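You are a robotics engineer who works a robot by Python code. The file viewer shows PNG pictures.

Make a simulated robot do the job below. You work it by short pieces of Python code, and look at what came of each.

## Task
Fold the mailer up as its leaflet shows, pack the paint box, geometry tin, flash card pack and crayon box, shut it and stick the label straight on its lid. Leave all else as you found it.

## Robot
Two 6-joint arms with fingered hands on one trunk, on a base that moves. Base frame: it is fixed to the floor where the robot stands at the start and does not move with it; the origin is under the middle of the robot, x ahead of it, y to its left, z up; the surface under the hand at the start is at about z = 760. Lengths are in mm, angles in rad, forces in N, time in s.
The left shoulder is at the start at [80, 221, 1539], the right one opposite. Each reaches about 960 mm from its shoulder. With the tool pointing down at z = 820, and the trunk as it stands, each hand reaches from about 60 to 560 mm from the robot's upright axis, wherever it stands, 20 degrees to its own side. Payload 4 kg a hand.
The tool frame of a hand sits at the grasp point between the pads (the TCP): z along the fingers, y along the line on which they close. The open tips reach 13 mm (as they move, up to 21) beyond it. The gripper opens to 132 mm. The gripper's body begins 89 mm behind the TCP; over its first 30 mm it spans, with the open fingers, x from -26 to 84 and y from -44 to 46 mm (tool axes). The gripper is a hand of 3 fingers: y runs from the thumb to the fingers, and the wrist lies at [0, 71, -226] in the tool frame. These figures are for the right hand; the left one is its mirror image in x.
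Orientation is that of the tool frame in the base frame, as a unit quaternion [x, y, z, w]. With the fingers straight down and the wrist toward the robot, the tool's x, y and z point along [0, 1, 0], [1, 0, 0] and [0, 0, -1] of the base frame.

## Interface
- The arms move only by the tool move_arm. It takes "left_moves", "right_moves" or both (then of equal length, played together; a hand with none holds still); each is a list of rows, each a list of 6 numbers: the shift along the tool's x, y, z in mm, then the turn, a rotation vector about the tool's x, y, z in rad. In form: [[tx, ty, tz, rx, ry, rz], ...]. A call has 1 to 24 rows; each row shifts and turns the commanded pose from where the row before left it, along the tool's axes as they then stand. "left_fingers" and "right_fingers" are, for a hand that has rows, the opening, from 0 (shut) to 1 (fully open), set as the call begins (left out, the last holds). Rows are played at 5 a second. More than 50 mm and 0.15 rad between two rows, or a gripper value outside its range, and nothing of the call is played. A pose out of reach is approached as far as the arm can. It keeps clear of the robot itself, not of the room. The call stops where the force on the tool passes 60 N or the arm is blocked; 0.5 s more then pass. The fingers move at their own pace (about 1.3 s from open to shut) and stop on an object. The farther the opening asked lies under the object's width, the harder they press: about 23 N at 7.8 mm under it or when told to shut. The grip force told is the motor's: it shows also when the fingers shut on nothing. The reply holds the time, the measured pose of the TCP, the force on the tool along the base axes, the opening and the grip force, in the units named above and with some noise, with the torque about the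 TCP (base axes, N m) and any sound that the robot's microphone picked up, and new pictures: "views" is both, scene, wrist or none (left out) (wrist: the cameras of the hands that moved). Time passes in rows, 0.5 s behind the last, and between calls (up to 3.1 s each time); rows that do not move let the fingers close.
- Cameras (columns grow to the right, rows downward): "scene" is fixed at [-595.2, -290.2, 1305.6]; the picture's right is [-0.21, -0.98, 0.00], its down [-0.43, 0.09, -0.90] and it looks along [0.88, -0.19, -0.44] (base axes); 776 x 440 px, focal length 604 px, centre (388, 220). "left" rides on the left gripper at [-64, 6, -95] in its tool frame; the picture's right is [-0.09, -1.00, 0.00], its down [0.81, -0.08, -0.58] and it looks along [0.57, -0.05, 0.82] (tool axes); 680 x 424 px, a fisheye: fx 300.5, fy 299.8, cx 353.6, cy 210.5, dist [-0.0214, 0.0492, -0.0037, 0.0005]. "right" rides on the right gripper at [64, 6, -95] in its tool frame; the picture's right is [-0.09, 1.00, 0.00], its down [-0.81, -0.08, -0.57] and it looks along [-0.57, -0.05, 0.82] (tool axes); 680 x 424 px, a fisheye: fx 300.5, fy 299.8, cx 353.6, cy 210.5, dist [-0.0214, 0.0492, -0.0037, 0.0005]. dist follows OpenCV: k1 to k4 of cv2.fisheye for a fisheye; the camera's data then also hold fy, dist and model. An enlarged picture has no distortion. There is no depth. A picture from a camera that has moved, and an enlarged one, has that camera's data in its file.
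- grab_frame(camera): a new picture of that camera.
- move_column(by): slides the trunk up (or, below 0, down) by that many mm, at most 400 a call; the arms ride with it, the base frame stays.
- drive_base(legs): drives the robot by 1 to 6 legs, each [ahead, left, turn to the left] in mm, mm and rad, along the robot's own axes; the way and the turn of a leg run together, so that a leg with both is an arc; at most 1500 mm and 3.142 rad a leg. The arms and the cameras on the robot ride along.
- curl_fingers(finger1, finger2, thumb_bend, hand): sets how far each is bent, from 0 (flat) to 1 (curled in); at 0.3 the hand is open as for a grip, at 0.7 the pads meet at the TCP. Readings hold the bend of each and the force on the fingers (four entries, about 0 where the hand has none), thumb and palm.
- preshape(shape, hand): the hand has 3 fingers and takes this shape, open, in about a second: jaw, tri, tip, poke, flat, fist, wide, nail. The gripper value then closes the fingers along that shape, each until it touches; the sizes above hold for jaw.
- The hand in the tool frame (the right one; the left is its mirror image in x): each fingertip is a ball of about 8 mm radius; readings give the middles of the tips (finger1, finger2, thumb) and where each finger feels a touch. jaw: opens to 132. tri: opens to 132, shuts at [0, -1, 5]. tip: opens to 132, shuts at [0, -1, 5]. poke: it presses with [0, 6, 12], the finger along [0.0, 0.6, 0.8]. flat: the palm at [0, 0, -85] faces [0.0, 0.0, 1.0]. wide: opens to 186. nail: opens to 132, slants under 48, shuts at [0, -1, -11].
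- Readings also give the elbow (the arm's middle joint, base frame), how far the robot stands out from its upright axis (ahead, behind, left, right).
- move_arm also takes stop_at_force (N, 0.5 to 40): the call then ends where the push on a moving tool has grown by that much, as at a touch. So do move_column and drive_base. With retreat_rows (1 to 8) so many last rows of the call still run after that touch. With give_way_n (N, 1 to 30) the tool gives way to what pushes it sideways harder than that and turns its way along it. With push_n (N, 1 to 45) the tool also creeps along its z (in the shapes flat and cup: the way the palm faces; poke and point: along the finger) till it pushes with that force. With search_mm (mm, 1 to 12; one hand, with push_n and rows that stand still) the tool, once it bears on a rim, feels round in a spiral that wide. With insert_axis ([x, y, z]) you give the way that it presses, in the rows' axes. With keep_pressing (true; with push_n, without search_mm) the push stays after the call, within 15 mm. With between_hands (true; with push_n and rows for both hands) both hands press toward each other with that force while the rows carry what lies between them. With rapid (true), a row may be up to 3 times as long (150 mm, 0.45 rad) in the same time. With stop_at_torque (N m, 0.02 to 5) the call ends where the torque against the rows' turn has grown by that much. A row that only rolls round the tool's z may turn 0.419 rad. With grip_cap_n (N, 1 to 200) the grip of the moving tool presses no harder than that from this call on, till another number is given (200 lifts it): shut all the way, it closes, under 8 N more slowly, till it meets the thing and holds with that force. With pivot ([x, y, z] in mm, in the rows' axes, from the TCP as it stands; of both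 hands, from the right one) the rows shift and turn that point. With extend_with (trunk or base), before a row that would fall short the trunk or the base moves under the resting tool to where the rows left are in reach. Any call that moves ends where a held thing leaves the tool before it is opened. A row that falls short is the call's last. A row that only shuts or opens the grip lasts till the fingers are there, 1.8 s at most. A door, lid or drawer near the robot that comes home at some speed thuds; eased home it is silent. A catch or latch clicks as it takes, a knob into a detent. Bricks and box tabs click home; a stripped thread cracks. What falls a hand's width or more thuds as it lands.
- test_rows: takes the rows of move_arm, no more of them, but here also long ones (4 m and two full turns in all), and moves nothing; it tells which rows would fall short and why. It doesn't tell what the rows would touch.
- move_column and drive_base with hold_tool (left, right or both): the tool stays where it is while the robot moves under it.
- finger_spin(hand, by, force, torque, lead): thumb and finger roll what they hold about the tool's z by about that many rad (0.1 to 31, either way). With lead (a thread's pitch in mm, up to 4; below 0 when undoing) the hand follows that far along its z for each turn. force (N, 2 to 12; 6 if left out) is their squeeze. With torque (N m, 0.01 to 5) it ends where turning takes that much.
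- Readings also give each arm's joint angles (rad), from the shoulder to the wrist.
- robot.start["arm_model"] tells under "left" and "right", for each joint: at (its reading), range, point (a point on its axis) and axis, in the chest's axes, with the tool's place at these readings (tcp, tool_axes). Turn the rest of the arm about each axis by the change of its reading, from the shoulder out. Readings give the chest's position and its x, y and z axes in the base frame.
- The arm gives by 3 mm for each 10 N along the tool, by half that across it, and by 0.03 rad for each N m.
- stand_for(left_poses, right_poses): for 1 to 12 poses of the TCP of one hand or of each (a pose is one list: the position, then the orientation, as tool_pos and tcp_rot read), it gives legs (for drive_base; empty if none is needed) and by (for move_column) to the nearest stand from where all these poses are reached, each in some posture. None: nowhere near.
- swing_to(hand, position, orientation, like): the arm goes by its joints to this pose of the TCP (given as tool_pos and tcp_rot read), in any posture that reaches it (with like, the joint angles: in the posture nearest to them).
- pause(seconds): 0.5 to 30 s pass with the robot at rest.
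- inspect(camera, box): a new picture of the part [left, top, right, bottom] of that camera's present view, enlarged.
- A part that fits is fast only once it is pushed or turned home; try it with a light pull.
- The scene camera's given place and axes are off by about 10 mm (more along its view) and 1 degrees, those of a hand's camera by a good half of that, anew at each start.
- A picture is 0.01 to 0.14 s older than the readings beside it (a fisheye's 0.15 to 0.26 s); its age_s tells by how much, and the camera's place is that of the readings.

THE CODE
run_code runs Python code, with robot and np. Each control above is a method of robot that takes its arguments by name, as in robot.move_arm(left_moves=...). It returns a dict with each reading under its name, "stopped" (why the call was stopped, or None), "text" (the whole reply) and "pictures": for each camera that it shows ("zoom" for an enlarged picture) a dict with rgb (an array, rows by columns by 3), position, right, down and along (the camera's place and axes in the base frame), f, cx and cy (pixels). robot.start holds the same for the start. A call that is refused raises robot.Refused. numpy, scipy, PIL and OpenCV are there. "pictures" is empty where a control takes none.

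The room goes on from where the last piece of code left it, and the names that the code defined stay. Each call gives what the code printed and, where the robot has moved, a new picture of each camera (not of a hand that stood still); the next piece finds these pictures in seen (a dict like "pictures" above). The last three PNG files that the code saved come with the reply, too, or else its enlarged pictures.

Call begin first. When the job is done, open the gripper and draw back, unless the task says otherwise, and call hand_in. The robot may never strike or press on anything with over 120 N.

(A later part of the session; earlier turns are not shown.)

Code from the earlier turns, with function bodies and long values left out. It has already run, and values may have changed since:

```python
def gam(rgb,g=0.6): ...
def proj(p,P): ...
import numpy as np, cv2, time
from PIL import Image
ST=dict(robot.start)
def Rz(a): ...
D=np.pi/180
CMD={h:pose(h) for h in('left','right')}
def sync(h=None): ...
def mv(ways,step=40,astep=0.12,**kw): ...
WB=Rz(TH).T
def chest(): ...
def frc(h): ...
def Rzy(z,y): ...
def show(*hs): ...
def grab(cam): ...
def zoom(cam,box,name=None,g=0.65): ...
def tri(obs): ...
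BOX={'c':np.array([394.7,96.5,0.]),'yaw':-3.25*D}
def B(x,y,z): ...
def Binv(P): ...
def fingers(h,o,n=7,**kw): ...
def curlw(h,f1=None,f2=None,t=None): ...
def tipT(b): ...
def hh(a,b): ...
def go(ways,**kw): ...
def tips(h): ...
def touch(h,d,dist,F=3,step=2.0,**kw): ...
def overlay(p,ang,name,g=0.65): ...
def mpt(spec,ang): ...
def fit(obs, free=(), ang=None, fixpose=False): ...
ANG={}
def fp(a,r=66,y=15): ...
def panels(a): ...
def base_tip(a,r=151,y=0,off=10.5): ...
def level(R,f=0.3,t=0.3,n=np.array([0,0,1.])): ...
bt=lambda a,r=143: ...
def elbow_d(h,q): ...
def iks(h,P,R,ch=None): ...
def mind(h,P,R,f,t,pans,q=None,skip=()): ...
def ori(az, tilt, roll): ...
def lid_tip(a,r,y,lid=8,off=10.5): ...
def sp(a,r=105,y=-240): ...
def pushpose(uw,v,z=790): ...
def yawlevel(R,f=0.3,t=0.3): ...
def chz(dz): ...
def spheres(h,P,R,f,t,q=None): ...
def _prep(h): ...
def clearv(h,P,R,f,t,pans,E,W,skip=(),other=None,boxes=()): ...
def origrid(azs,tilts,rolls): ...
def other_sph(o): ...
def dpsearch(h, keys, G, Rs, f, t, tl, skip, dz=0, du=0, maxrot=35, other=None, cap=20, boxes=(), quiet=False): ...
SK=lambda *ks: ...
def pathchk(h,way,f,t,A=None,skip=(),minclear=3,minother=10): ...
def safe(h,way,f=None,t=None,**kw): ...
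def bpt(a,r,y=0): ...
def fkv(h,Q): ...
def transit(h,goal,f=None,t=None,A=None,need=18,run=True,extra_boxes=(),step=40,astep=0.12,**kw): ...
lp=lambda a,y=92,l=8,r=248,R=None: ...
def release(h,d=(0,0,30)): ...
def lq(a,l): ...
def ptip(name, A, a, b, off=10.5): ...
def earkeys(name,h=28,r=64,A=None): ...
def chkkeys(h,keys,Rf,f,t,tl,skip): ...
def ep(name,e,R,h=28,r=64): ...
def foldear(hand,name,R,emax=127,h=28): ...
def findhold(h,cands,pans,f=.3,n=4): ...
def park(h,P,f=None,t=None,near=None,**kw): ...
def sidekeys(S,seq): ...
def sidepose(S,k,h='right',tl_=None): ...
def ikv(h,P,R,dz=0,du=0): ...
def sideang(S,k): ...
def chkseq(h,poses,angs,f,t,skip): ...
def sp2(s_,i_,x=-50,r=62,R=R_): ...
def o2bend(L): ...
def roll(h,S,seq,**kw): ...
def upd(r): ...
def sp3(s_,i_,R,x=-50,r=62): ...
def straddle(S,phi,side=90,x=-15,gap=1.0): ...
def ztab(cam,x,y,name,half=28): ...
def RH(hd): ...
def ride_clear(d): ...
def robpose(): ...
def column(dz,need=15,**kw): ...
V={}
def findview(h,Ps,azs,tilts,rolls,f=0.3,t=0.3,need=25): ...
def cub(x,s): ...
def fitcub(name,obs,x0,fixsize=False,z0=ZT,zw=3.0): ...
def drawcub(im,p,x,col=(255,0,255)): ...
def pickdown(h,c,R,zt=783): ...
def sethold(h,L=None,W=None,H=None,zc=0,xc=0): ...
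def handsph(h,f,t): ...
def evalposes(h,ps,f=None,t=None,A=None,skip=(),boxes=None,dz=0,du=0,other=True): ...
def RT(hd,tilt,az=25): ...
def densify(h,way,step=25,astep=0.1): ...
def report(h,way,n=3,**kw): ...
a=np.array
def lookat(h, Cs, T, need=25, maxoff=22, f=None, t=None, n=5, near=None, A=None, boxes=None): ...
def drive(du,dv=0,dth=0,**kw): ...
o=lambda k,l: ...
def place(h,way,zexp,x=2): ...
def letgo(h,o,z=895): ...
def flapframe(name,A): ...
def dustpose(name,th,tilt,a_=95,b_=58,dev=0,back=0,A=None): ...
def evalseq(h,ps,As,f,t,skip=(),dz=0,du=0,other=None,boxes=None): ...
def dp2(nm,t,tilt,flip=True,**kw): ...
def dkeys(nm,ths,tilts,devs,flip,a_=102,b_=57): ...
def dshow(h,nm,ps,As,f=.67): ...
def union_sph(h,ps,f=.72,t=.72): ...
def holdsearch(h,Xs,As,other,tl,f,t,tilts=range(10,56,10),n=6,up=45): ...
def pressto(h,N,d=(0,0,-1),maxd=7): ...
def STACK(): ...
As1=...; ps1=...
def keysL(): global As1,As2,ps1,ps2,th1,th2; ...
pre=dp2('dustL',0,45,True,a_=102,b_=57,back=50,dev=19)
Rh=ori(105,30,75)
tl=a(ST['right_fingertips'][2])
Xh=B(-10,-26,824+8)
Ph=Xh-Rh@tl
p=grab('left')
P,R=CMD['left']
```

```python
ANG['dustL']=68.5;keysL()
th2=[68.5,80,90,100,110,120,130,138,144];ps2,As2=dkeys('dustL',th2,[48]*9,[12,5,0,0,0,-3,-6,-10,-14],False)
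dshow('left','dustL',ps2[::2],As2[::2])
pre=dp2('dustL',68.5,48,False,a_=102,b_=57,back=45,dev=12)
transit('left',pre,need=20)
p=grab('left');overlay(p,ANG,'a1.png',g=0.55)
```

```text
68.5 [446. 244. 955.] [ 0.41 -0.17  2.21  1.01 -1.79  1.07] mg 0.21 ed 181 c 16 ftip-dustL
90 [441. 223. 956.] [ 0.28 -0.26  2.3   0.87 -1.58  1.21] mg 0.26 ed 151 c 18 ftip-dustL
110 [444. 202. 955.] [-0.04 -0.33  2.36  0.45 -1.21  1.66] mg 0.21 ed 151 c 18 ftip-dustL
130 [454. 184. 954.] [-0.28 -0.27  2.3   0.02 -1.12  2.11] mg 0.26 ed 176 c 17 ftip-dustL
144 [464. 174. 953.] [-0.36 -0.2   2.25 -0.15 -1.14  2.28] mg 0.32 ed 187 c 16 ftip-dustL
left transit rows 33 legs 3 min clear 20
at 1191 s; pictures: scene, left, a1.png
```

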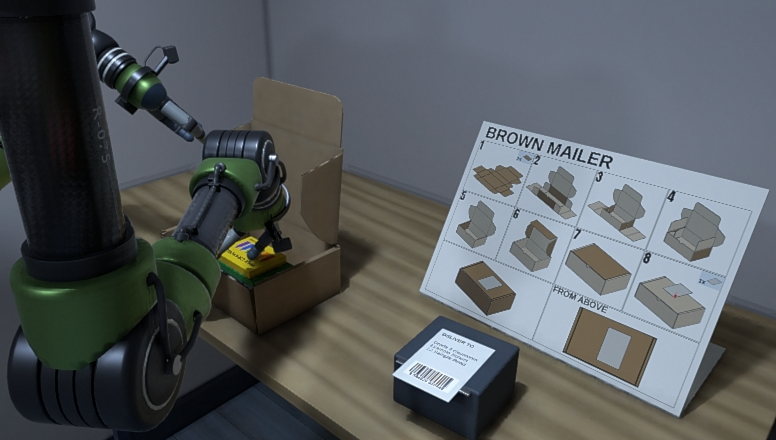

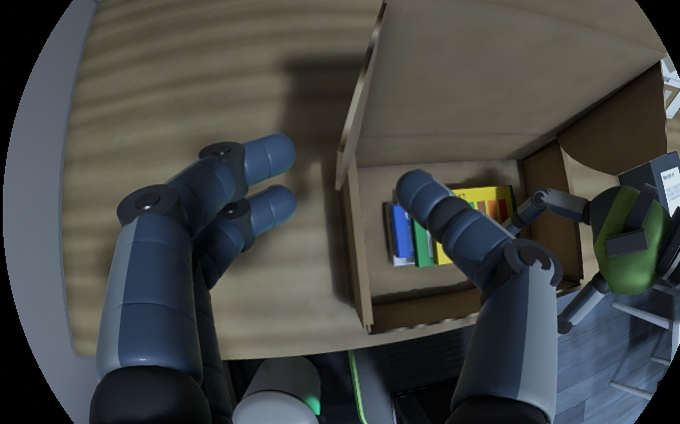

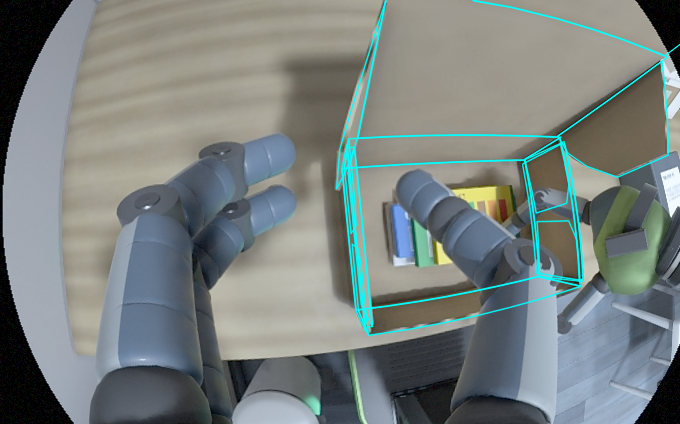

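```python
r=go({'left':[ps2[0]]},step=8,stop_at_force=3)
fingers('left',0,6,grip_cap_n=18);show('left')
for i0,i1 in((1,6),(6,9)):
    r=mv({'left':ps2[i0:i1]},step=4,astep=0.05);upd(robot.pause(seconds=1.0));show('left');print('right',frc('right').round(1))
p=grab('left');overlay(p,As2[-1],'a3.png',g=0.55)
mv({'left':ps2[-2:2:-1]+[dp2('dustL',95,48,False,a_=102,b_=57)]},step=5,astep=0.06);print(frc('left'))
fingers('left',36/132,5)
ANG['dustL']=95
r=go({'left':[dp2('dustL',92,48,False,a_=102,b_=57,back=35)]},step=10,stop_at_force=3)
V['l']=zoom('left',[200,0,480,300],'a1.png',g=0.5)
overlay(V['l'],ANG,'a2.png',g=0.5)
```

```text
left P [445.7 244.1 954.7] z [ 0.65 -0.14 -0.75] y [ 0.19  0.98 -0.02] F [-0.7  0.   0.9] open 0.3 grip 18.0 ff [7.6, 7.8, 0.1, 0.0, 15.6, 0.1] q [ 0.42 -0.17  2.22  1.01 -1.8   1.06]
left P [448.4 193.1 955.1] z [ 0.59  0.32 -0.74] y [-0.42  0.9   0.05] F [0.8 5.1 0.6] open 0.5 grip 18.0 ff [12.0, 6.0, 0.0, 0.1, 14.7, 0.0] q [-0.16 -0.31  2.35  0.24 -1.14  1.88]
right [ 0.1 -1.6 11. ]
left P [463.1 175.1 953.6] z [ 0.5   0.46 -0.73] y [-0.62  0.78  0.07] F [0.  5.7 0.2] open 0.4 grip 18.1 ff [12.8, 6.2, 0.1, 0.0, 14.9, 0.0] q [-0.36 -0.21  2.26 -0.15 -1.14  2.29]
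right [ 1.  -1.4 11.2]
[ 1.593  1.196 -1.5  ]
at 1214 s; pictures: scene, left, a3.png, a1.png, a2.png
```

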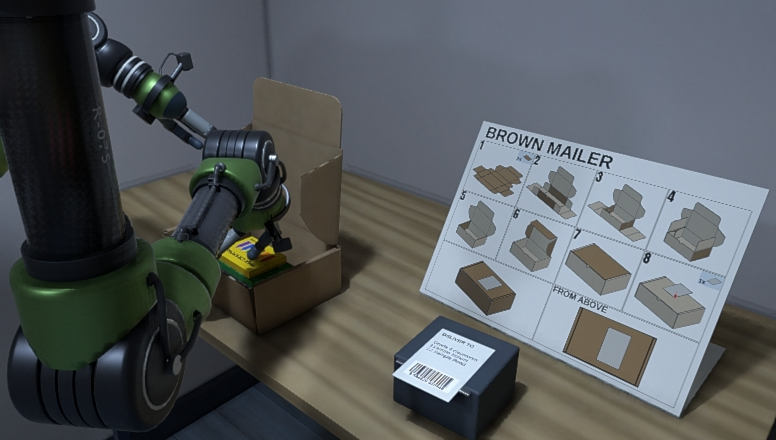

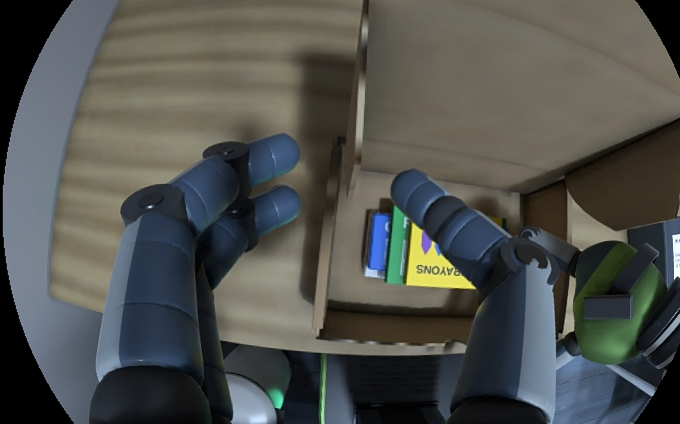

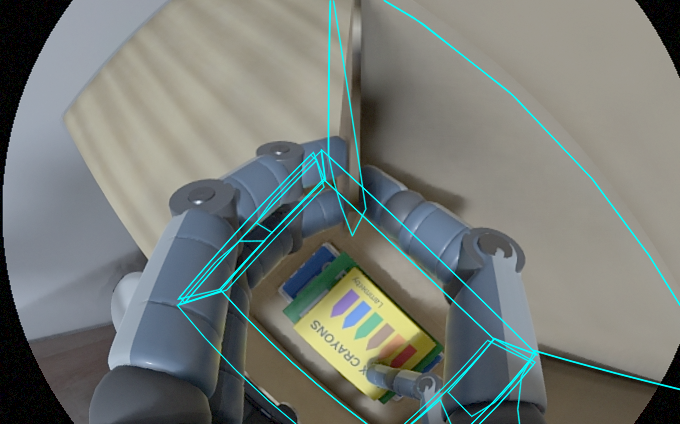

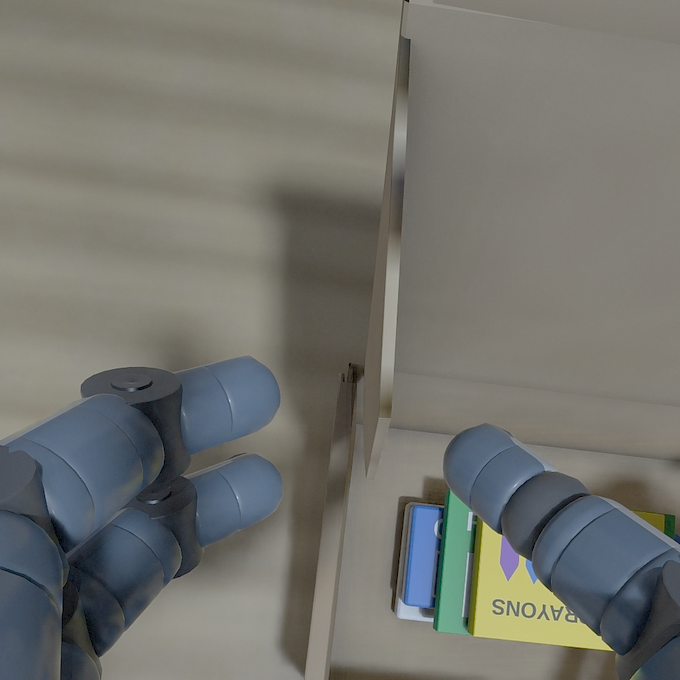

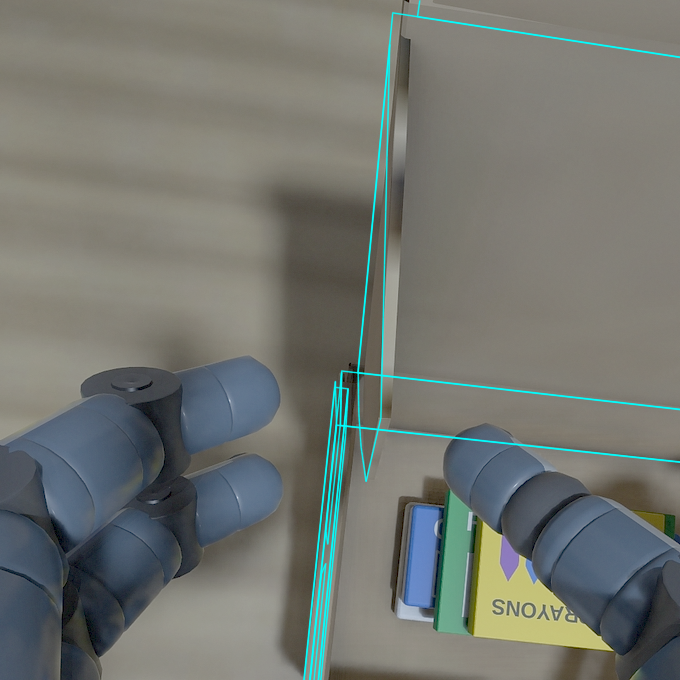

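```python
ANG['dustL']=94;ANG['dustR']=94.5;ANG['lid']=-2.5;BOX['c'][1]-=1.2
def tuckpose(th,psi,flip,a_=0,b_=60,dev=0,back=0,A=None):
    A=dict(ANG if A is None else A);A['tuck']=th;o,ex,e,n=flapframe('tuck',A);X=o+a_*ex+b_*e
    A['tuck']=th+dev;o,ex,e,n=flapframe('tuck',A)
    z=-e*np.cos(psi*D)-ex*np.sin(psi*D);R=Rzy(z,-n if flip else n)
    return X-(4+back)*z,R
ths=[0,15,30,45,60,75,88,97];As=[dict(ANG,tuck=t) for t in ths];res=[]
for h in('left','right'):
  for dz in(0,100,200):
    for flip in(0,1):
      for psi in(-45,-30,0,30,45):
        for d0,d1 in((0,0),(15,-15),(25,-25),(0,-25),(25,0)):
          for a_ in(-50,0,50):
            ps=[tuckpose(t,psi,flip,a_,dev=d0+(d1-d0)*t/97) for t in ths]
            q,mg,ed,E,W=ikv(h,a([p[0] for p in ps]),a([p[1] for p in ps]),dz)
            if mg.min()>0.1 and ed.min()>130 and np.abs(np.diff(q,axis=0)).max()<1.0:
                q,mg,ed,c,w=evalseq(h,ps,As,.67,.67,[(['ftip','ttip','fmid','tmid'],['tuck'])],dz)
                res.append((round(min(mg.min(),0.3)-0.004*(abs(d0)+abs(d1))+0.01*min(c.min(),12),2),h,dz,flip,psi,d0,d1,a_,round(mg.min(),2),int(ed.min()),int(c.min()),w[c.argmin()]))
res.sort(key=lambda r:-r[0])
for r in res[:25]: print(r)
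```

```text
(0.42, 'right', 100, 1, 0, 0, 0, -50, np.float64(0.36), 202, 18, np.str_('ftip-tuck'))
(0.42, 'right', 100, 1, 0, 0, 0, 0, np.float64(0.4), 199, 18, np.str_('ftip-tuck'))
(0.42, 'right', 100, 1, 0, 0, 0, 50, np.float64(0.42), 199, 18, np.str_('ftip-tuck'))
(np.float64(0.35), 'right', 0, 1, 0, 0, 0, 50, np.float64(0.23), 198, 18, np.str_('ftip-tuck'))
(np.float64(0.32), 'left', 200, 1, 0, 0, 0, -50, np.float64(0.2), 196, 18, np.str_('ftip-tuck'))
(0.32, 'right', 0, 1, -30, 0, -25, 0, np.float64(0.34), 201, 14, np.str_('ftip-tuck'))
(0.32, 'right', 0, 1, -30, 0, -25, 50, np.float64(0.44), 203, 14, np.str_('ftip-tuck'))
(0.32, 'right', 0, 1, 0, 25, 0, -50, np.float64(0.33), 203, 16, np.str_('ftip-tuck'))
(0.32, 'right', 0, 1, 0, 25, 0, 0, np.float64(0.41), 200, 16, np.str_('ftip-tuck'))
(0.32, 'right', 0, 1, 0, 25, 0, 50, np.float64(0.48), 198, 16, np.str_('ftip-tuck'))
(0.32, 'right', 100, 1, -30, 0, -25, 0, np.float64(0.33), 200, 14, np.str_('ftip-tuck'))
(0.32, 'right', 100, 1, -30, 0, -25, 50, np.float64(0.44), 203, 14, np.str_('ftip-tuck'))
(0.32, 'right', 100, 1, 0, 0, -25, -50, np.float64(0.36), 203, 17, np.str_('ftip-tuck'))
(0.32, 'right', 100, 1, 0, 0, -25, 0, np.float64(0.4), 199, 17, np.str_('ftip-tuck'))
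(0.32, 'right', 100, 1, 0, 0, -25, 50, np.float64(0.44), 199, 17, np.str_('ftip-tuck'))
(0.32, 'right', 100, 1, 0, 25, 0, -50, np.float64(0.45), 202, 16, np.str_('ftip-tuck'))
(0.32, 'right', 100, 1, 0, 25, 0, 0, np.float64(0.48), 199, 16, np.str_('ftip-tuck'))
(0.32, 'right', 100, 1, 0, 25, 0, 50, np.float64(0.42), 200, 16, np.str_('ftip-tuck'))
(0.32, 'right', 100, 1, 30, 0, -25, 0, np.float64(0.32), 222, 14, np.str_('ftip-tuck'))
(0.32, 'right', 200, 1, -30, 0, -25, 50, np.float64(0.38), 203, 14, np.str_('ftip-tuck'))
(0.32, 'right', 200, 1, 0, 0, -25, -50, np.float64(0.44), 201, 17, np.str_('ftip-tuck'))
(0.32, 'right', 200, 1, 0, 0, -25, 0, np.float64(0.52), 200, 17, np.str_('ftip-tuck'))
(0.32, 'right', 200, 1, 0, 0, -25, 50, np.float64(0.61), 205, 17, np.str_('ftip-tuck'))
(np.float64(0.31), 'right', 0, 1, 0, 0, 0, 0, np.float64(0.19), 199, 18, np.str_('ftip-tuck'))
(np.float64(0.31), 'right', 100, 1, 30, 0, -25, 50, np.float64(0.29), 238, 14, np.str_('ftip-tuck'))
at 1214 s; pictures: none, as the robot has not moved
```

```python
P,R=CMD['left'];safe('left',[(P+[-18,4,-2],R),(P+[-18,90,-2],R)],step=15)
go({'right':[(CMD['right'][0]+[0,0,40],CMD['right'][1])]},step=8)
safe('right',[(CMD['right'][0]+[-25,0,30],CMD['right'][1])],step=10)
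column(100)
fingers('left',1.0,4)
L=lookat('left',[(420,470,1020),(420,500,1000),(400,480,1050)],(440,105,930),need=40,maxoff=15)
transit('left',L[0],need=25)
p=grab('left');overlay(p,ANG,'a1.png',g=0.55)
```

```text
left OK clear (19.0, 'ttip', 'dustL', '3/8') other (116, 'tprox', 'cam') elbow 121 margin 0.11 err 0 ok
right OK clear (32.4, 'palm', 'dustR', '1/3') other (191, 'tmid', 'tprox') elbow 199 margin 0.39 err 0 ok
{'left': (57, 'tmid-dustL'), 'right': (51, 'palm-dustR')}
chest [ -33.9    2.5 1476.1] None
1.49 [ 411.  373. 1009.] (-60, 40, -135) 66 0.47 236 [ 0.87 -0.02  1.84  1.25 -1.54  2.34]
1.51 [ 426.  374. 1015.] (-60, 40, -120) 80 0.39 235 [ 0.83 -0.02  1.89  1.1  -1.41  2.62]
1.54 [ 428.  374. 1017.] (-45, 50, -150) 73 0.59 213 [ 0.91 -0.08  1.8   1.48 -1.41  2.14]
1.55 [ 396.  376. 1001.] (-60, 40, -150) 48 0.31 244 [ 0.91  0.01  1.77  1.36 -1.7   2.09]
1.59 [ 398.  371. 1015.] (-75, 40, -120) 52 0.34 260 [ 0.86  0.05  1.81  1.19 -1.66  2.49]
left transit rows 15 legs 1 min clear 66
at 1231 s; pictures: scene, right, left, a1.png
```

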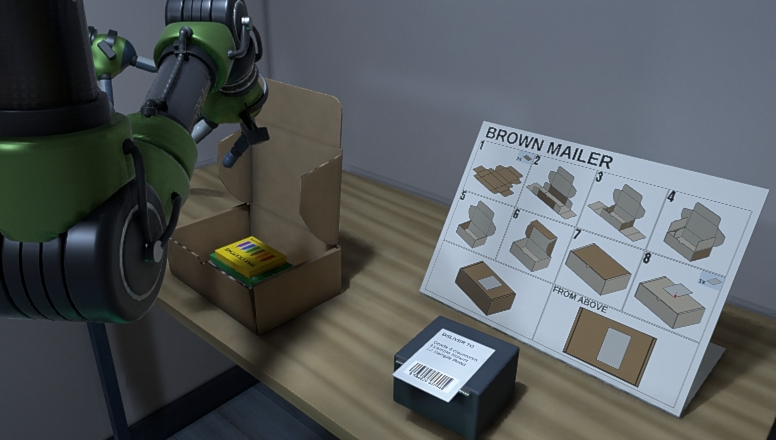

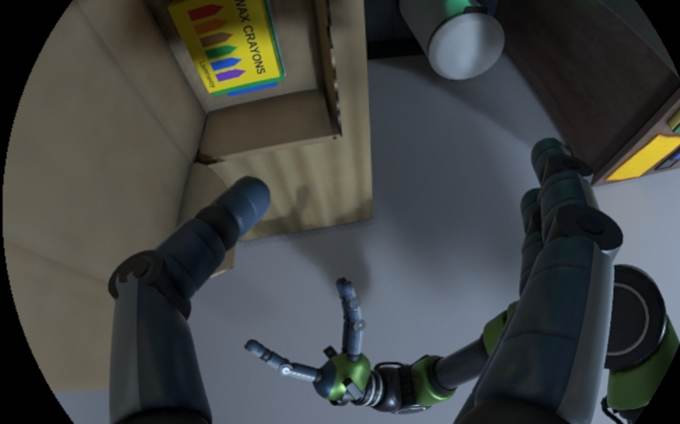

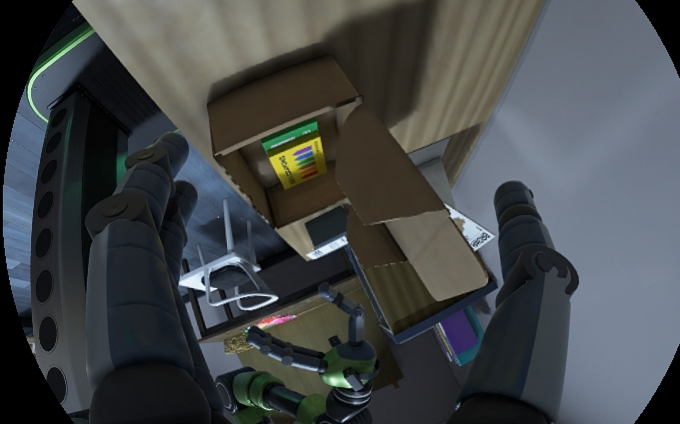

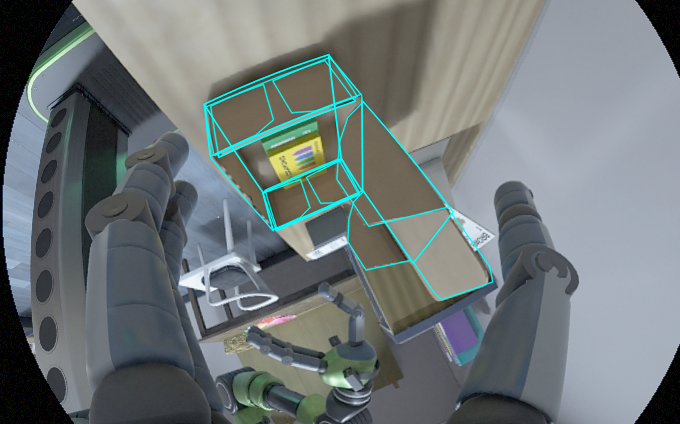

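```python
open('lib21.py','w').write('''
def side(p,y,x0=-130,x1=150,z0=750,z1=1100,s=2.0,g=0.5,grid=20,name=None,A=None):
    xs=np.arange(x0,x1,1/s);zs=np.arange(z1,z0,-1/s);Z,X=np.meshgrid(zs,xs,indexing='ij')
    Pw=np.c_[X.ravel(),np.full(X.size,y),Z.ravel()]@Rz(BOX['yaw']).T+BOX['c']
    uv=np.nan_to_num(proj(p,Pw),nan=-1).astype(np.float32)
    im=np.ascontiguousarray(cv2.remap(gam(p['rgb'],g),uv[:,0].reshape(X.shape),uv[:,1].reshape(X.shape),cv2.INTER_CUBIC))
    f=lambda x,z:(int(round((x-x0)*s)),int(round((z1-z)*s)))
    for z in np.arange(np.ceil(z0/grid)*grid,z1,grid):
        cv2.putText(im,str(int(z)),(2,f(0,z)[1]+4),cv2.FONT_HERSHEY_SIMPLEX,0.35,(255,255,0),1)
        for x in np.arange(np.ceil(x0/grid)*grid,x1,grid): cv2.drawMarker(im,f(x,z),(0,255,255),cv2.MARKER_CROSS,3,1)
    for x in np.arange(np.ceil(x0/grid)*grid,x1,grid): cv2.putText(im,str(int(x)),(f(x,0)[0]-10,12),cv2.FONT_HERSHEY_SIMPLEX,0.35,(255,255,0),1)
    if A is not None:
        pn=panels(A)
        for k,l in(('front',83),('back',83),('lid',159),('tuck',77)):
            o,ex,e,_=pn[k];cv2.line(im,f(o[0],o[2]),f(*(o+l*e)[[0,2]]),(255,0,255),1,cv2.LINE_AA)
    if name: Image.fromarray(im).save(name)
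    return im
''');exec(open('lib21.py').read())
ANG['tuck']=0
fingers('right',40/132,6)
pre=tuckpose(0,0,1,back=50)
transit('right',pre,need=20)
V['l']=zoom('left',[190,30,510,330],'a1.png',g=0.5)
side(V['l'],116,name='a2.png',A=ANG)
p=grab('right');overlay(p,ANG,'a3.png',g=0.55)
```

```text
right transit rows 11 legs 2 min clear 21
at 1237 s; pictures: scene, right, a1.png, a2.png, a3.png
```

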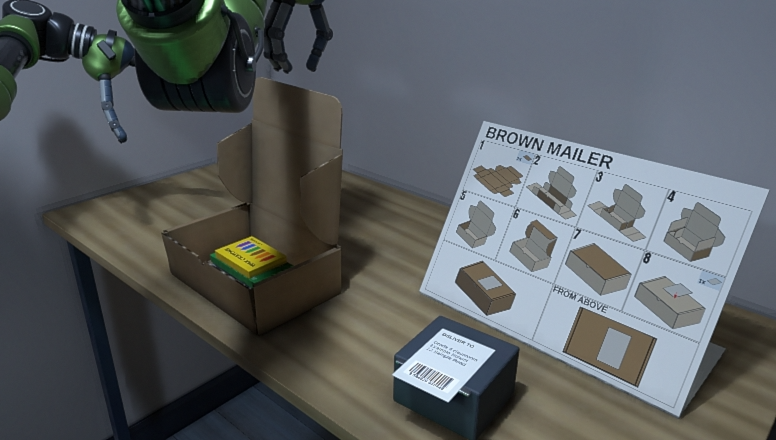

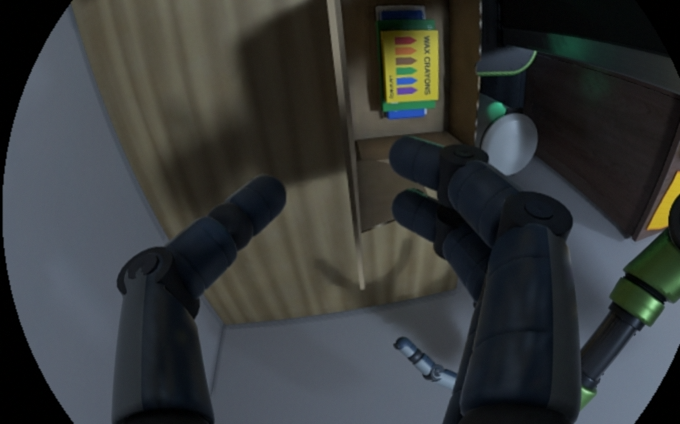

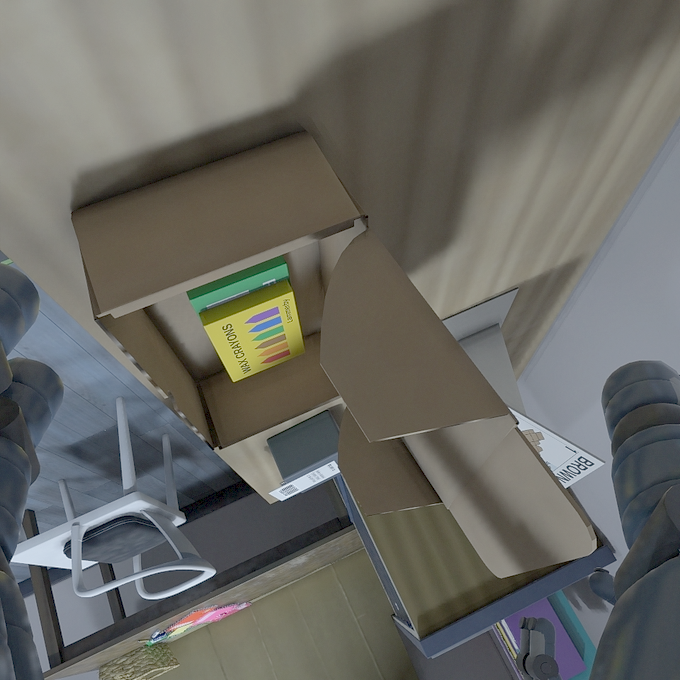

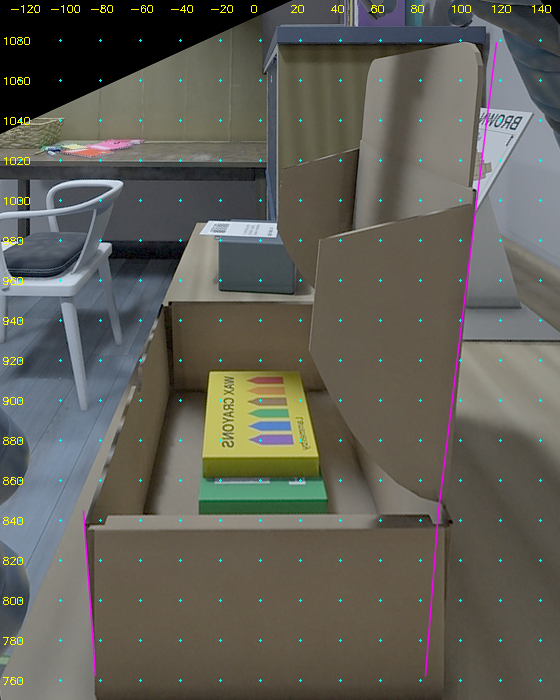

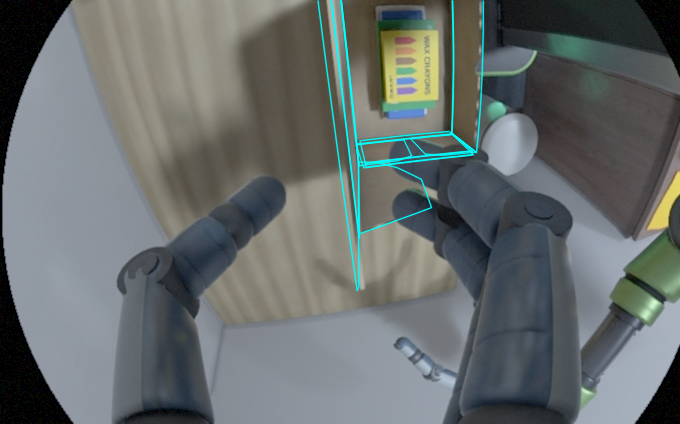

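```python
V['s']=zoom('scene',[150,70,370,350],'a1.png',g=0.55)
obsL=[(V['l'],(-83,130,761),(71,212)),(V['l'],(83,130,761),(305,131)),(V['l'],('sideL',-83,84),(94,316)),(V['l'],('sideL',83,84),(363,216)),(V['l'],('sideR',-83,84),(215,449)),(V['l'],('dustL',127,73.5),(370,443)),(V['l'],('lid',118.5,158),(517,424)),(V['l'],('dustR',127,73.5),(360,515)),(V['l'],('lid',-118.5,158),(441,502))]
fit(obsL,('lid',))
overlay(V['s'],ANG,'a2.png',g=0.55)
```

```text
box [396.8 102.1] -2.9 {'lid': -0.8} res [2.5 0.9 3.9 3.2 1.  1.6 3.2 2.9 5.1]
at 1237 s; pictures: a1.png, a2.png
```

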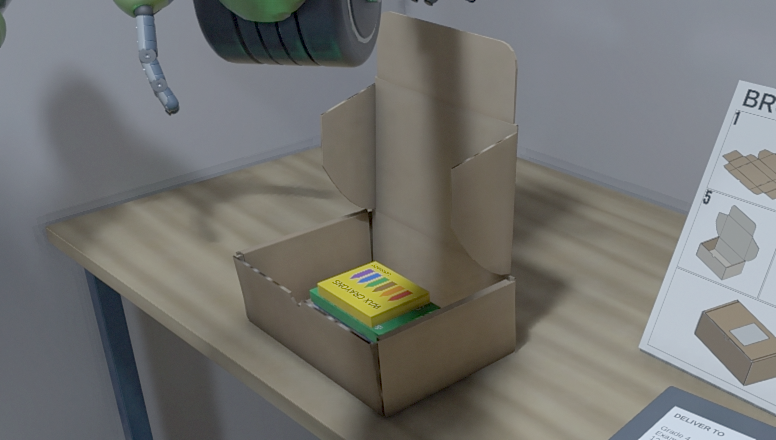

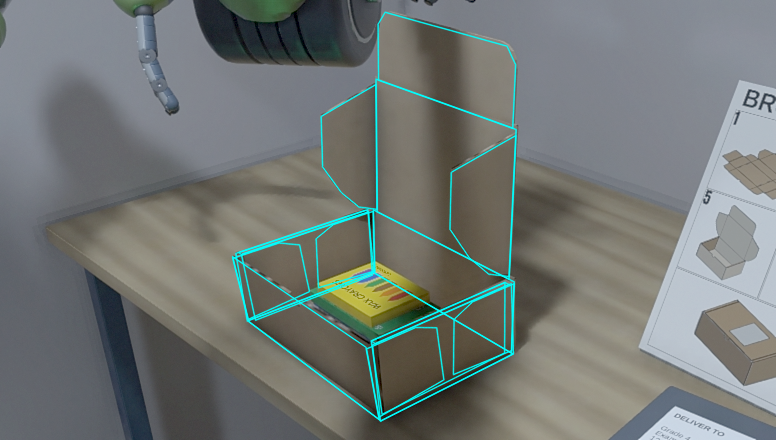

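```python
BOX['yaw']=-2.4*D;ANG['tuck']=1
def tk(th,**kw):
    P,R=tuckpose(th,0,1,**kw);return P+[0,0,2.5],R
r=go({'right':[tk(1)]},step=8,stop_at_force=3)
fingers('right',0,6,grip_cap_n=20);show('right')
for seg in((8,15,22),(30,38,45)):
    r=mv({'right':[tk(t) for t in seg]},step=4,astep=0.05);upd(robot.pause(seconds=0.5));show('right')
ANG['tuck']=45
V['l']=zoom('left',[190,30,510,330],'a1.png',g=0.5)
side(V['l'],116,name='a2.png',A=ANG)
```

```text
right P [ 504.8   98.2 1070.5] z [-0.08  0.   -1.  ] y [-1.    0.04  0.08] F [-1.1 -0.1 -0.2] open 0.0 grip 19.8 ff [9.2, 9.4, 0.1, 0.0, 18.2, 0.0] q [-0.66  0.46  1.66 -0.39 -1.61 -2.55]
right P [ 482.9   99.5 1069.5] z [ 0.28 -0.01 -0.96] y [-0.96  0.04 -0.28] F [-0.3 -1.   1.5] open 0.0 grip 20.1 ff [10.2, 11.6, 0.0, 0.0, 21.9, 0.1] q [-0.81  0.25  1.87 -0.69 -1.39 -2.43]
OFF right [-1.9  1.3  8.2] 0.006
Traceback (most recent call last):
  File "code196", line 8, in <module>
    r=mv({'right':[tk(t) for t in seg]},step=4,astep=0.05);upd(robot.pause(seconds=0.5));show('right')
Short: ended off
at 1249 s; pictures: scene, right
```

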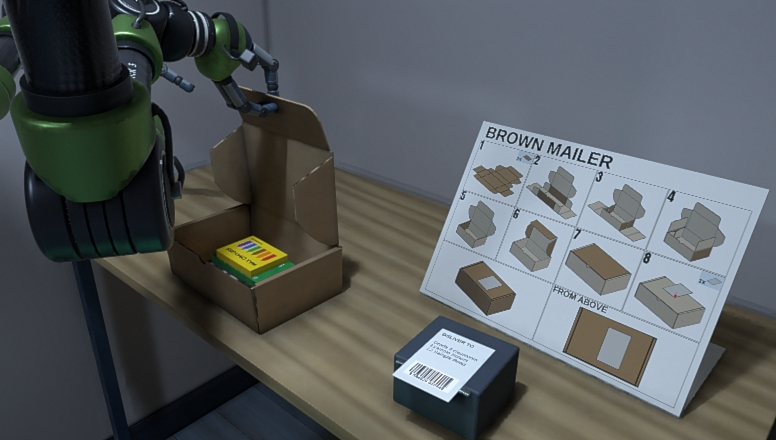

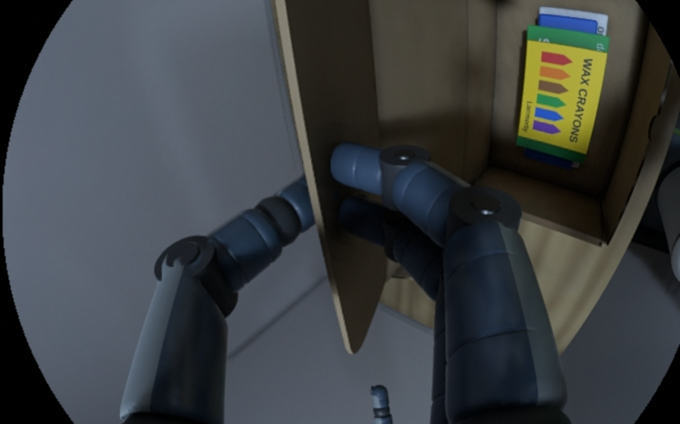

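```python
upd(robot.pause(seconds=0.5));sync();show();print(chest()[0]);print(tk(45)[0])
ANG['tuck']=40
V['l']=zoom('left',[190,30,510,330],None,g=0.5)
side(V['l'],116,name='a2.png',A=ANG);
```

```text
left P [ 409.5  375.3 1008.5] z [ 0.31 -0.56 -0.77] y [-0.88  0.14 -0.46] F [ 0.2 -0.1  0.3] open 130.8 grip 0.1 ff [0.0, 0.0, 0.0, 0.1, 0.0, 0.0] q [ 0.88 -0.02  1.85  1.25 -1.54  2.34]
right P [ 457.6  100.8 1063. ] z [ 0.64 -0.02 -0.77] y [-0.77  0.03 -0.64] F [-1.9 -3.4 12.2] open 1.0 grip 20.0 ff [9.7, 10.6, 0.0, 0.0, 23.2, 0.0] q [-0.99  0.05  1.89 -1.18 -1.15 -2.07]
[ -34.907    3.448 1475.8  ]
[ 459.513   99.424 1054.806]
at 1250 s; pictures: scene, a2.png
```

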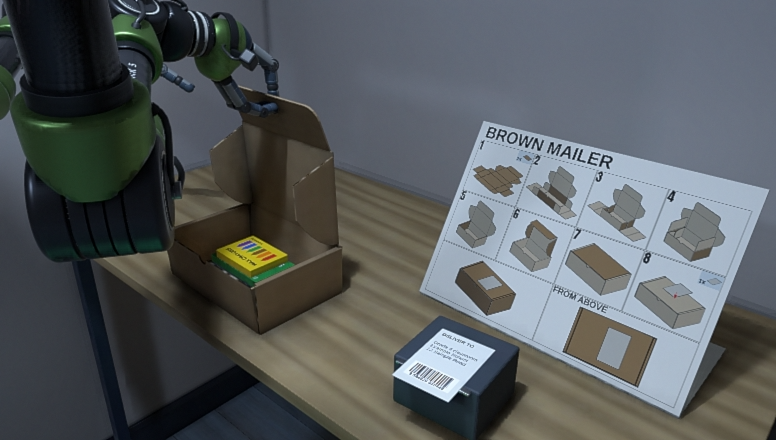

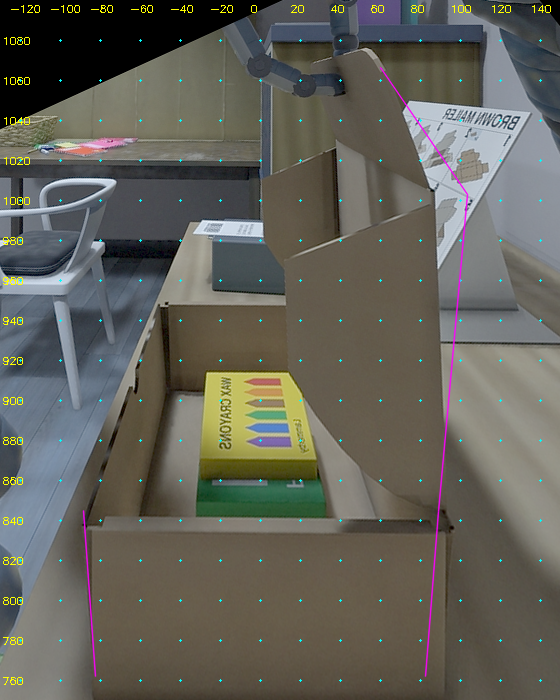

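```python
CMD['right']=tk(45)
for seg in((50,55),(62,70)):
    r=mv({'right':[tk(t) for t in seg]},step=3,astep=0.04,tol=20);upd(robot.pause(seconds=0.5));show('right');print(CMD['right'][0].round(1))
ANG['tuck']=68
V['l']=zoom('left',[190,30,510,330],None,g=0.5)
side(V['l'],116,name='a2.png',A=ANG);
```

```text
right P [ 450.2  101.1 1053.1] z [ 0.76 -0.03 -0.65] y [-0.65  0.03 -0.76] F [-2.4 -2.6  7. ] open 1.0 grip 20.0 ff [8.7, 9.5, 0.0, 0.0, 22.1, 0.0] q [-1.05 -0.01  1.82 -1.44 -1.11 -1.84]
[ 451.6   99.8 1047. ]
right P [ 441.5  100.6 1037. ] z [ 0.9  -0.03 -0.43] y [-0.43  0.02 -0.9 ] F [-1.2 -1.5  5. ] open 0.9 grip 20.0 ff [8.3, 9.1, 0.1, 0.1, 21.0, 0.0] q [-1.11 -0.04  1.64 -1.84 -1.16 -1.48]
[ 442.5  100.1 1032.9]
at 1255 s; pictures: scene, right, a2.png
```

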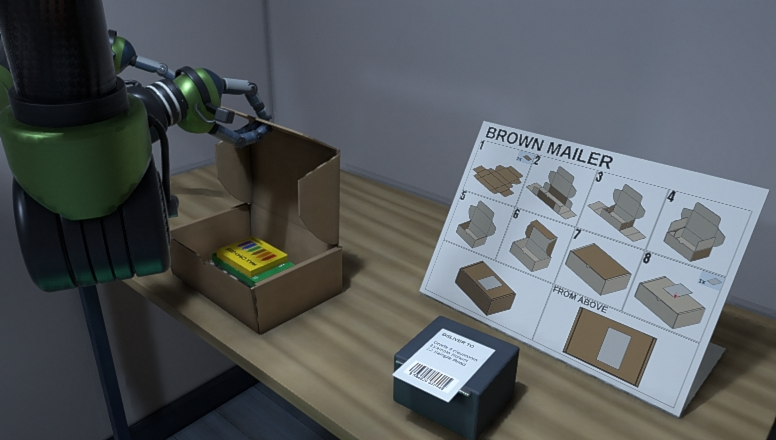

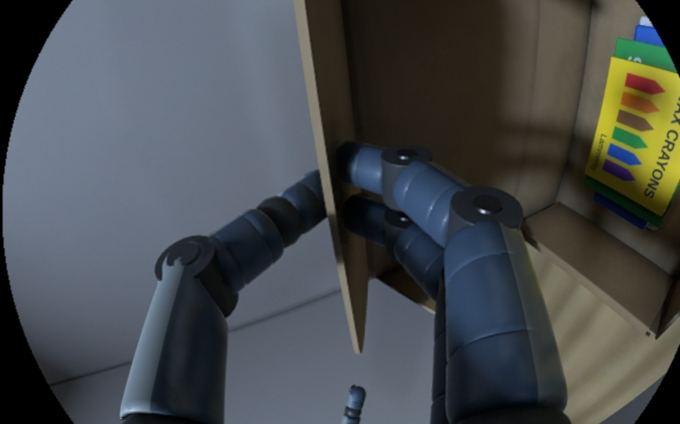

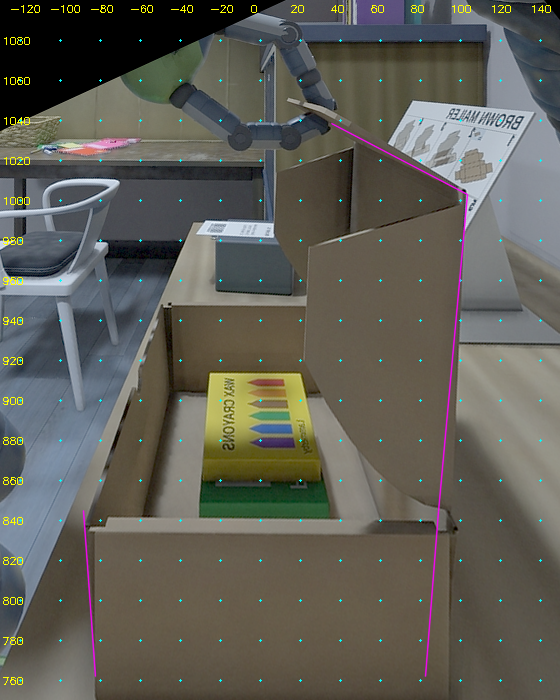

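```python
r=mv({'right':[tk(t,dev=-(t-70)*0.3) for t in (78,86,92,98)]},step=3,astep=0.04,tol=20);upd(robot.pause(seconds=1.0));show('right');print(CMD['right'][0].round(1))
ANG['tuck']=96
V['l']=zoom('left',[190,30,510,330],None,g=0.5)
side(V['l'],116,name='a1.png',A=ANG)
for t in (88,78,68,60):
    r=mv({'right':[tk(t,dev=min(0,-(t-70)*0.3))]},step=4,astep=0.05,tol=20);print(t,frc('right').round(1))
fingers('right',40/132,5)
P,R=CMD['right'];r=go({'right':[(P-R[:,2]*45,R)]},step=10,stop_at_force=3)
ANG['tuck']=60
V['l']=zoom('left',[190,30,510,330],None,g=0.5)
side(V['l'],116,name='a2.png',A=ANG);
```

```text
right P [ 434.8  102.5 1005.7] z [ 0.99 -0.04 -0.1 ] y [-0.1   0.01 -0.99] F [-1.1 -1.5  3.5] open 0.4 grip 19.8 ff [8.0, 9.0, 0.1, 0.0, 20.2, 0.0] q [-1.12  0.04  1.22 -2.26 -1.44 -1.07]
[ 436.5  100.4 1003.1]
88 [-0.8 -0.3  2. ]
78 [ 0.2 -1.   0. ]
68 [-1.   0.1  0.7]
60 [ 0.6 -0.8 -0.7]
at 1268 s; pictures: scene, right, a1.png, a2.png
```

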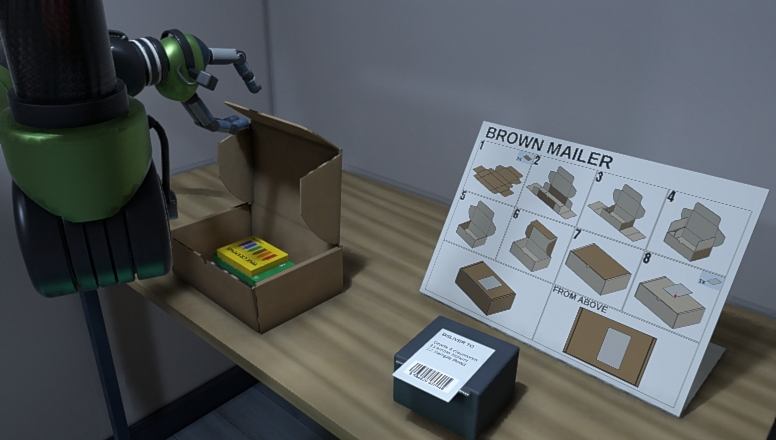

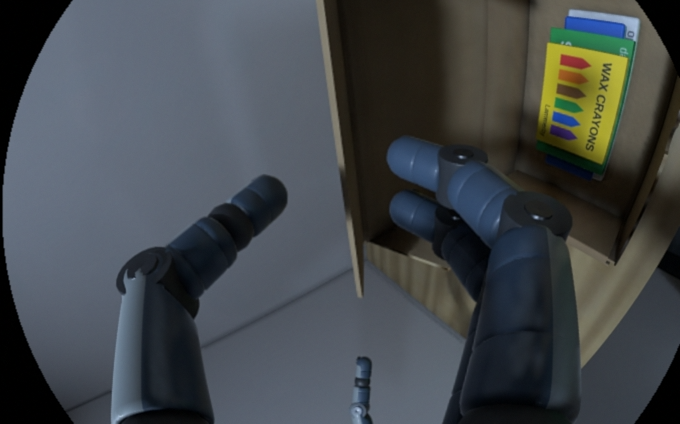

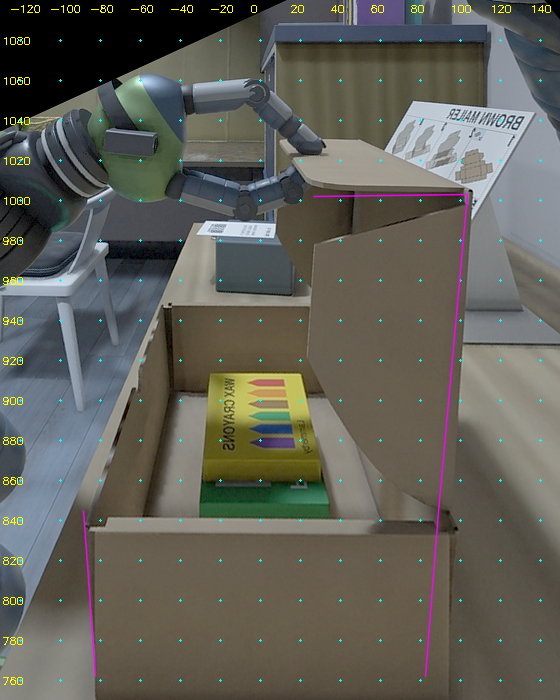

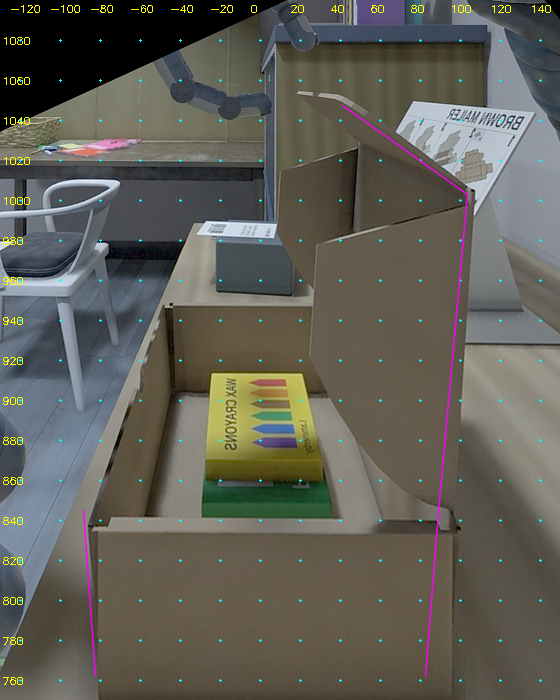

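```python
V['l']=zoom('left',[190,30,510,330],'a1.png',g=0.5)
V['s']=zoom('scene',[150,70,370,350],'a2.png',g=0.55)
```

```text
at 1268 s; pictures: a1.png, a2.png
```

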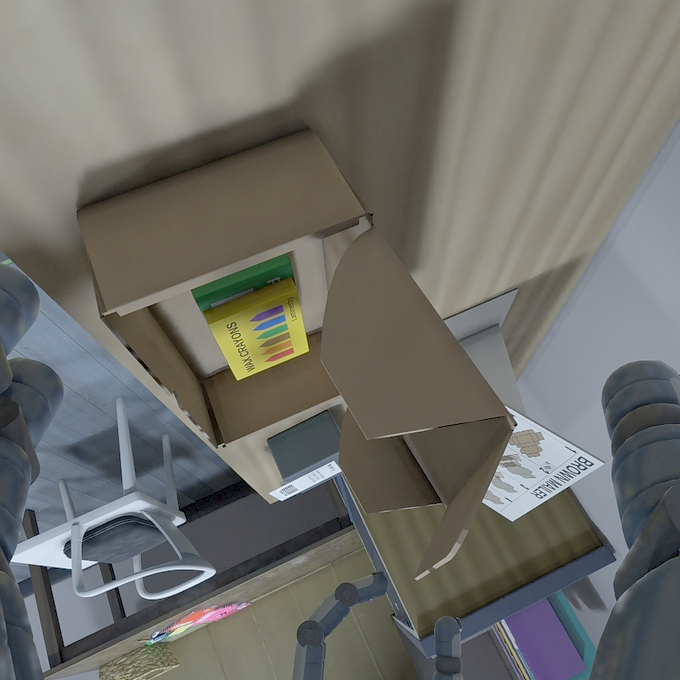

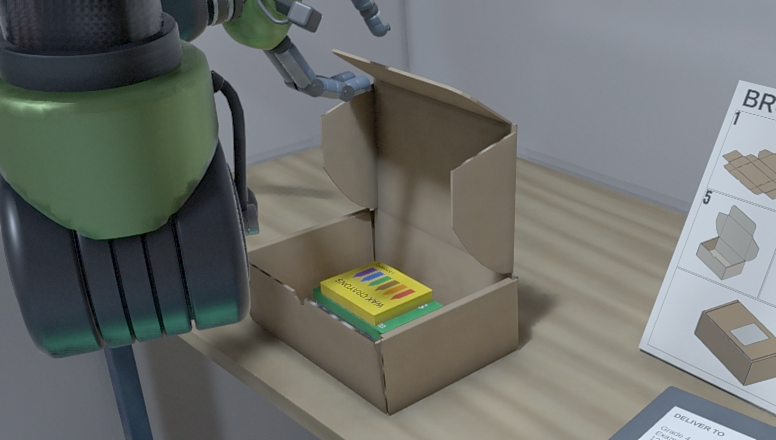

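```python
obsL=[(V['l'],(-83,130,761),(77,210)),(V['l'],(83,130,761),(309,129)),(V['l'],('sideL',-83,85),(100,314)),(V['l'],('sideL',83,85),(367,213)),(V['l'],('sideR',-83,85),(218,447)),(V['l'],('dustL',129,73.5),(366,439)),(V['l'],('lid',118.5,161),(516,422)),(V['l'],('dustR',129,73.5),(360,513)),(V['l'],('lid',-118.5,161),(442,502)),
(V['s'],(-83,-130,760.5),(391,415)),(V['s'],(83,-130,760.5),(518,348)),(V['s'],('sideR',-83,85),(381,336)),(V['s'],('sideR',83,85),(518,279)),(V['s'],('dustR',129,73.5),(452,170)),(V['s'],('lid',-118.5,161),(516,125)),(V['s'],('dustL',129,73.5),(322,114))]
fit(obsL,('lid','dustL','dustR'))
for nm,ob in (('dustL corner',[(V['l'],366,439),(V['s'],322,114)]),('dustR corner',[(V['l'],360,513),(V['s'],452,170)]),('notchR',[(V['l'],442,502),(V['s'],516,125)]),('sideR top front',[(V['l'],218,447),(V['s'],381,336)])):
    X,e=tri(ob);print(nm,Binv(X).round(1),e)
def LA(phi,tt,back=85): return dict(ANG,back=back,lid=180-back-phi,tuck=tt)
def thumbX(phi,tt,b_,a_=0,off=9.3,back=85):
    o,ex,e,n=flapframe('tuck',LA(phi,tt,back));return o+a_*ex+b_*e+off*n+[0,0,2]
KEY=[(95,60,67),(85,66,66),(70,72,64),(55,76,62),(42,80,60),(36,88,58),(33,98,56),(24,98,55)]
G,Rs=origrid(range(-15,61,15),range(30,91,10),range(-60,31,15))
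keys=[(thumbX(p,t,b),[panels(LA(p,t))]) for p,t,b in KEY]
for dz in(0,60):
    pth,val=dpsearch('right',keys,G,Rs,0.15,0.5,tipT(0.5),[(['ttip'],['tuck'])],dz=dz,maxrot=15,boxes=())
    print(dz,val)
```

```text
box [403.6 103.5] -2.0 {'lid': 1.5, 'dustL': 96.0, 'dustR': 95.0} res [2.6 2.9 4.3 1.6 4.6 0.8 1.6 4.8 7.4 3.8 2.9 3.5 2.7 0.7 0.7 3.2]
dustL corner [ 23.6 111.7 978.4] [3.5, 1.7]
dustR corner [  20.4 -112.9  976.6] [2.7, 2.7]
notchR [  98.5 -116.6 1001.5] [3.8, 3.6]
sideR top front [ -83.5 -125.9  847.6] [3.5, 4.0]
0 (-15, 30, -60) 8.5 tmid-tuck mg 0.38 ed 250 [-0.64  0.17  2.01  0.25 -1.62  1.91]
1 (-15, 30, -60) 11.8 tmid-tuck mg 0.42 ed 228 [-0.7   0.08  2.07  0.21 -1.59  1.95]
2 (-15, 30, -60) 16.0 tmid-tuck mg 0.46 ed 207 [-0.79 -0.04  2.1   0.17 -1.49  2.01]
3 (-15, 30, -60) 17.7 ttip-tuck mg 0.49 ed 203 [-0.87 -0.13  2.08  0.13 -1.36  2.07]
4 (-15, 40, -60) 17.4 ttip-tuck mg 0.57 ed 212 [-1.04 -0.22  1.99 -0.12 -1.14  2.18]
5 (-15, 50, -60) 17.0 ttip-tuck mg 0.67 ed 220 [-1.16 -0.24  1.88 -0.38 -1.    2.33]
6 (-15, 50, -60) 16.6 ttip-tuck mg 0.68 ed 218 [-1.14 -0.23  1.84 -0.38 -0.96  2.33]
7 (-15, 50, -60) 8.8 ftip-lid mg 0.63 ed 218 [-1.15 -0.23  1.76 -0.41 -0.89  2.38]
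0 8.511278760285492
0 (-15, 30, -60) 8.5 tmid-tuck mg 0.55 ed 236 [-0.64  0.11  1.9   0.25 -1.46  1.87]
1 (-15, 30, -60) 11.8 tmid-tuck mg 0.59 ed 217 [-0.7   0.02  1.95  0.22 -1.41  1.92]
2 (-15, 30, -60) 16.0 tmid-tuck mg 0.60 ed 204 [-0.79 -0.08  1.97  0.17 -1.31  1.98]
3 (-15, 30, -60) 17.7 ttip-tuck mg 0.64 ed 203 [-0.87 -0.16  1.93  0.13 -1.18  2.04]
4 (-15, 40, -60) 17.4 ttip-tuck mg 0.74 ed 212 [-1.04 -0.22  1.82 -0.13 -0.96  2.21]
5 (-15, 50, -60) 17.0 ttip-tuck mg 0.58 ed 217 [-1.16 -0.22  1.69 -0.43 -0.84  2.42]
6 (-15, 50, -60) 16.6 ttip-tuck mg 0.59 ed 214 [-1.14 -0.2   1.64 -0.43 -0.8   2.42]
7 (-15, 50, -60) 8.8 ftip-lid mg 0.52 ed 212 [-1.15 -0.19  1.55 -0.48 -0.74  2.48]
60 8.511278760285492
at 1268 s; pictures: none, as the robot has not moved
```

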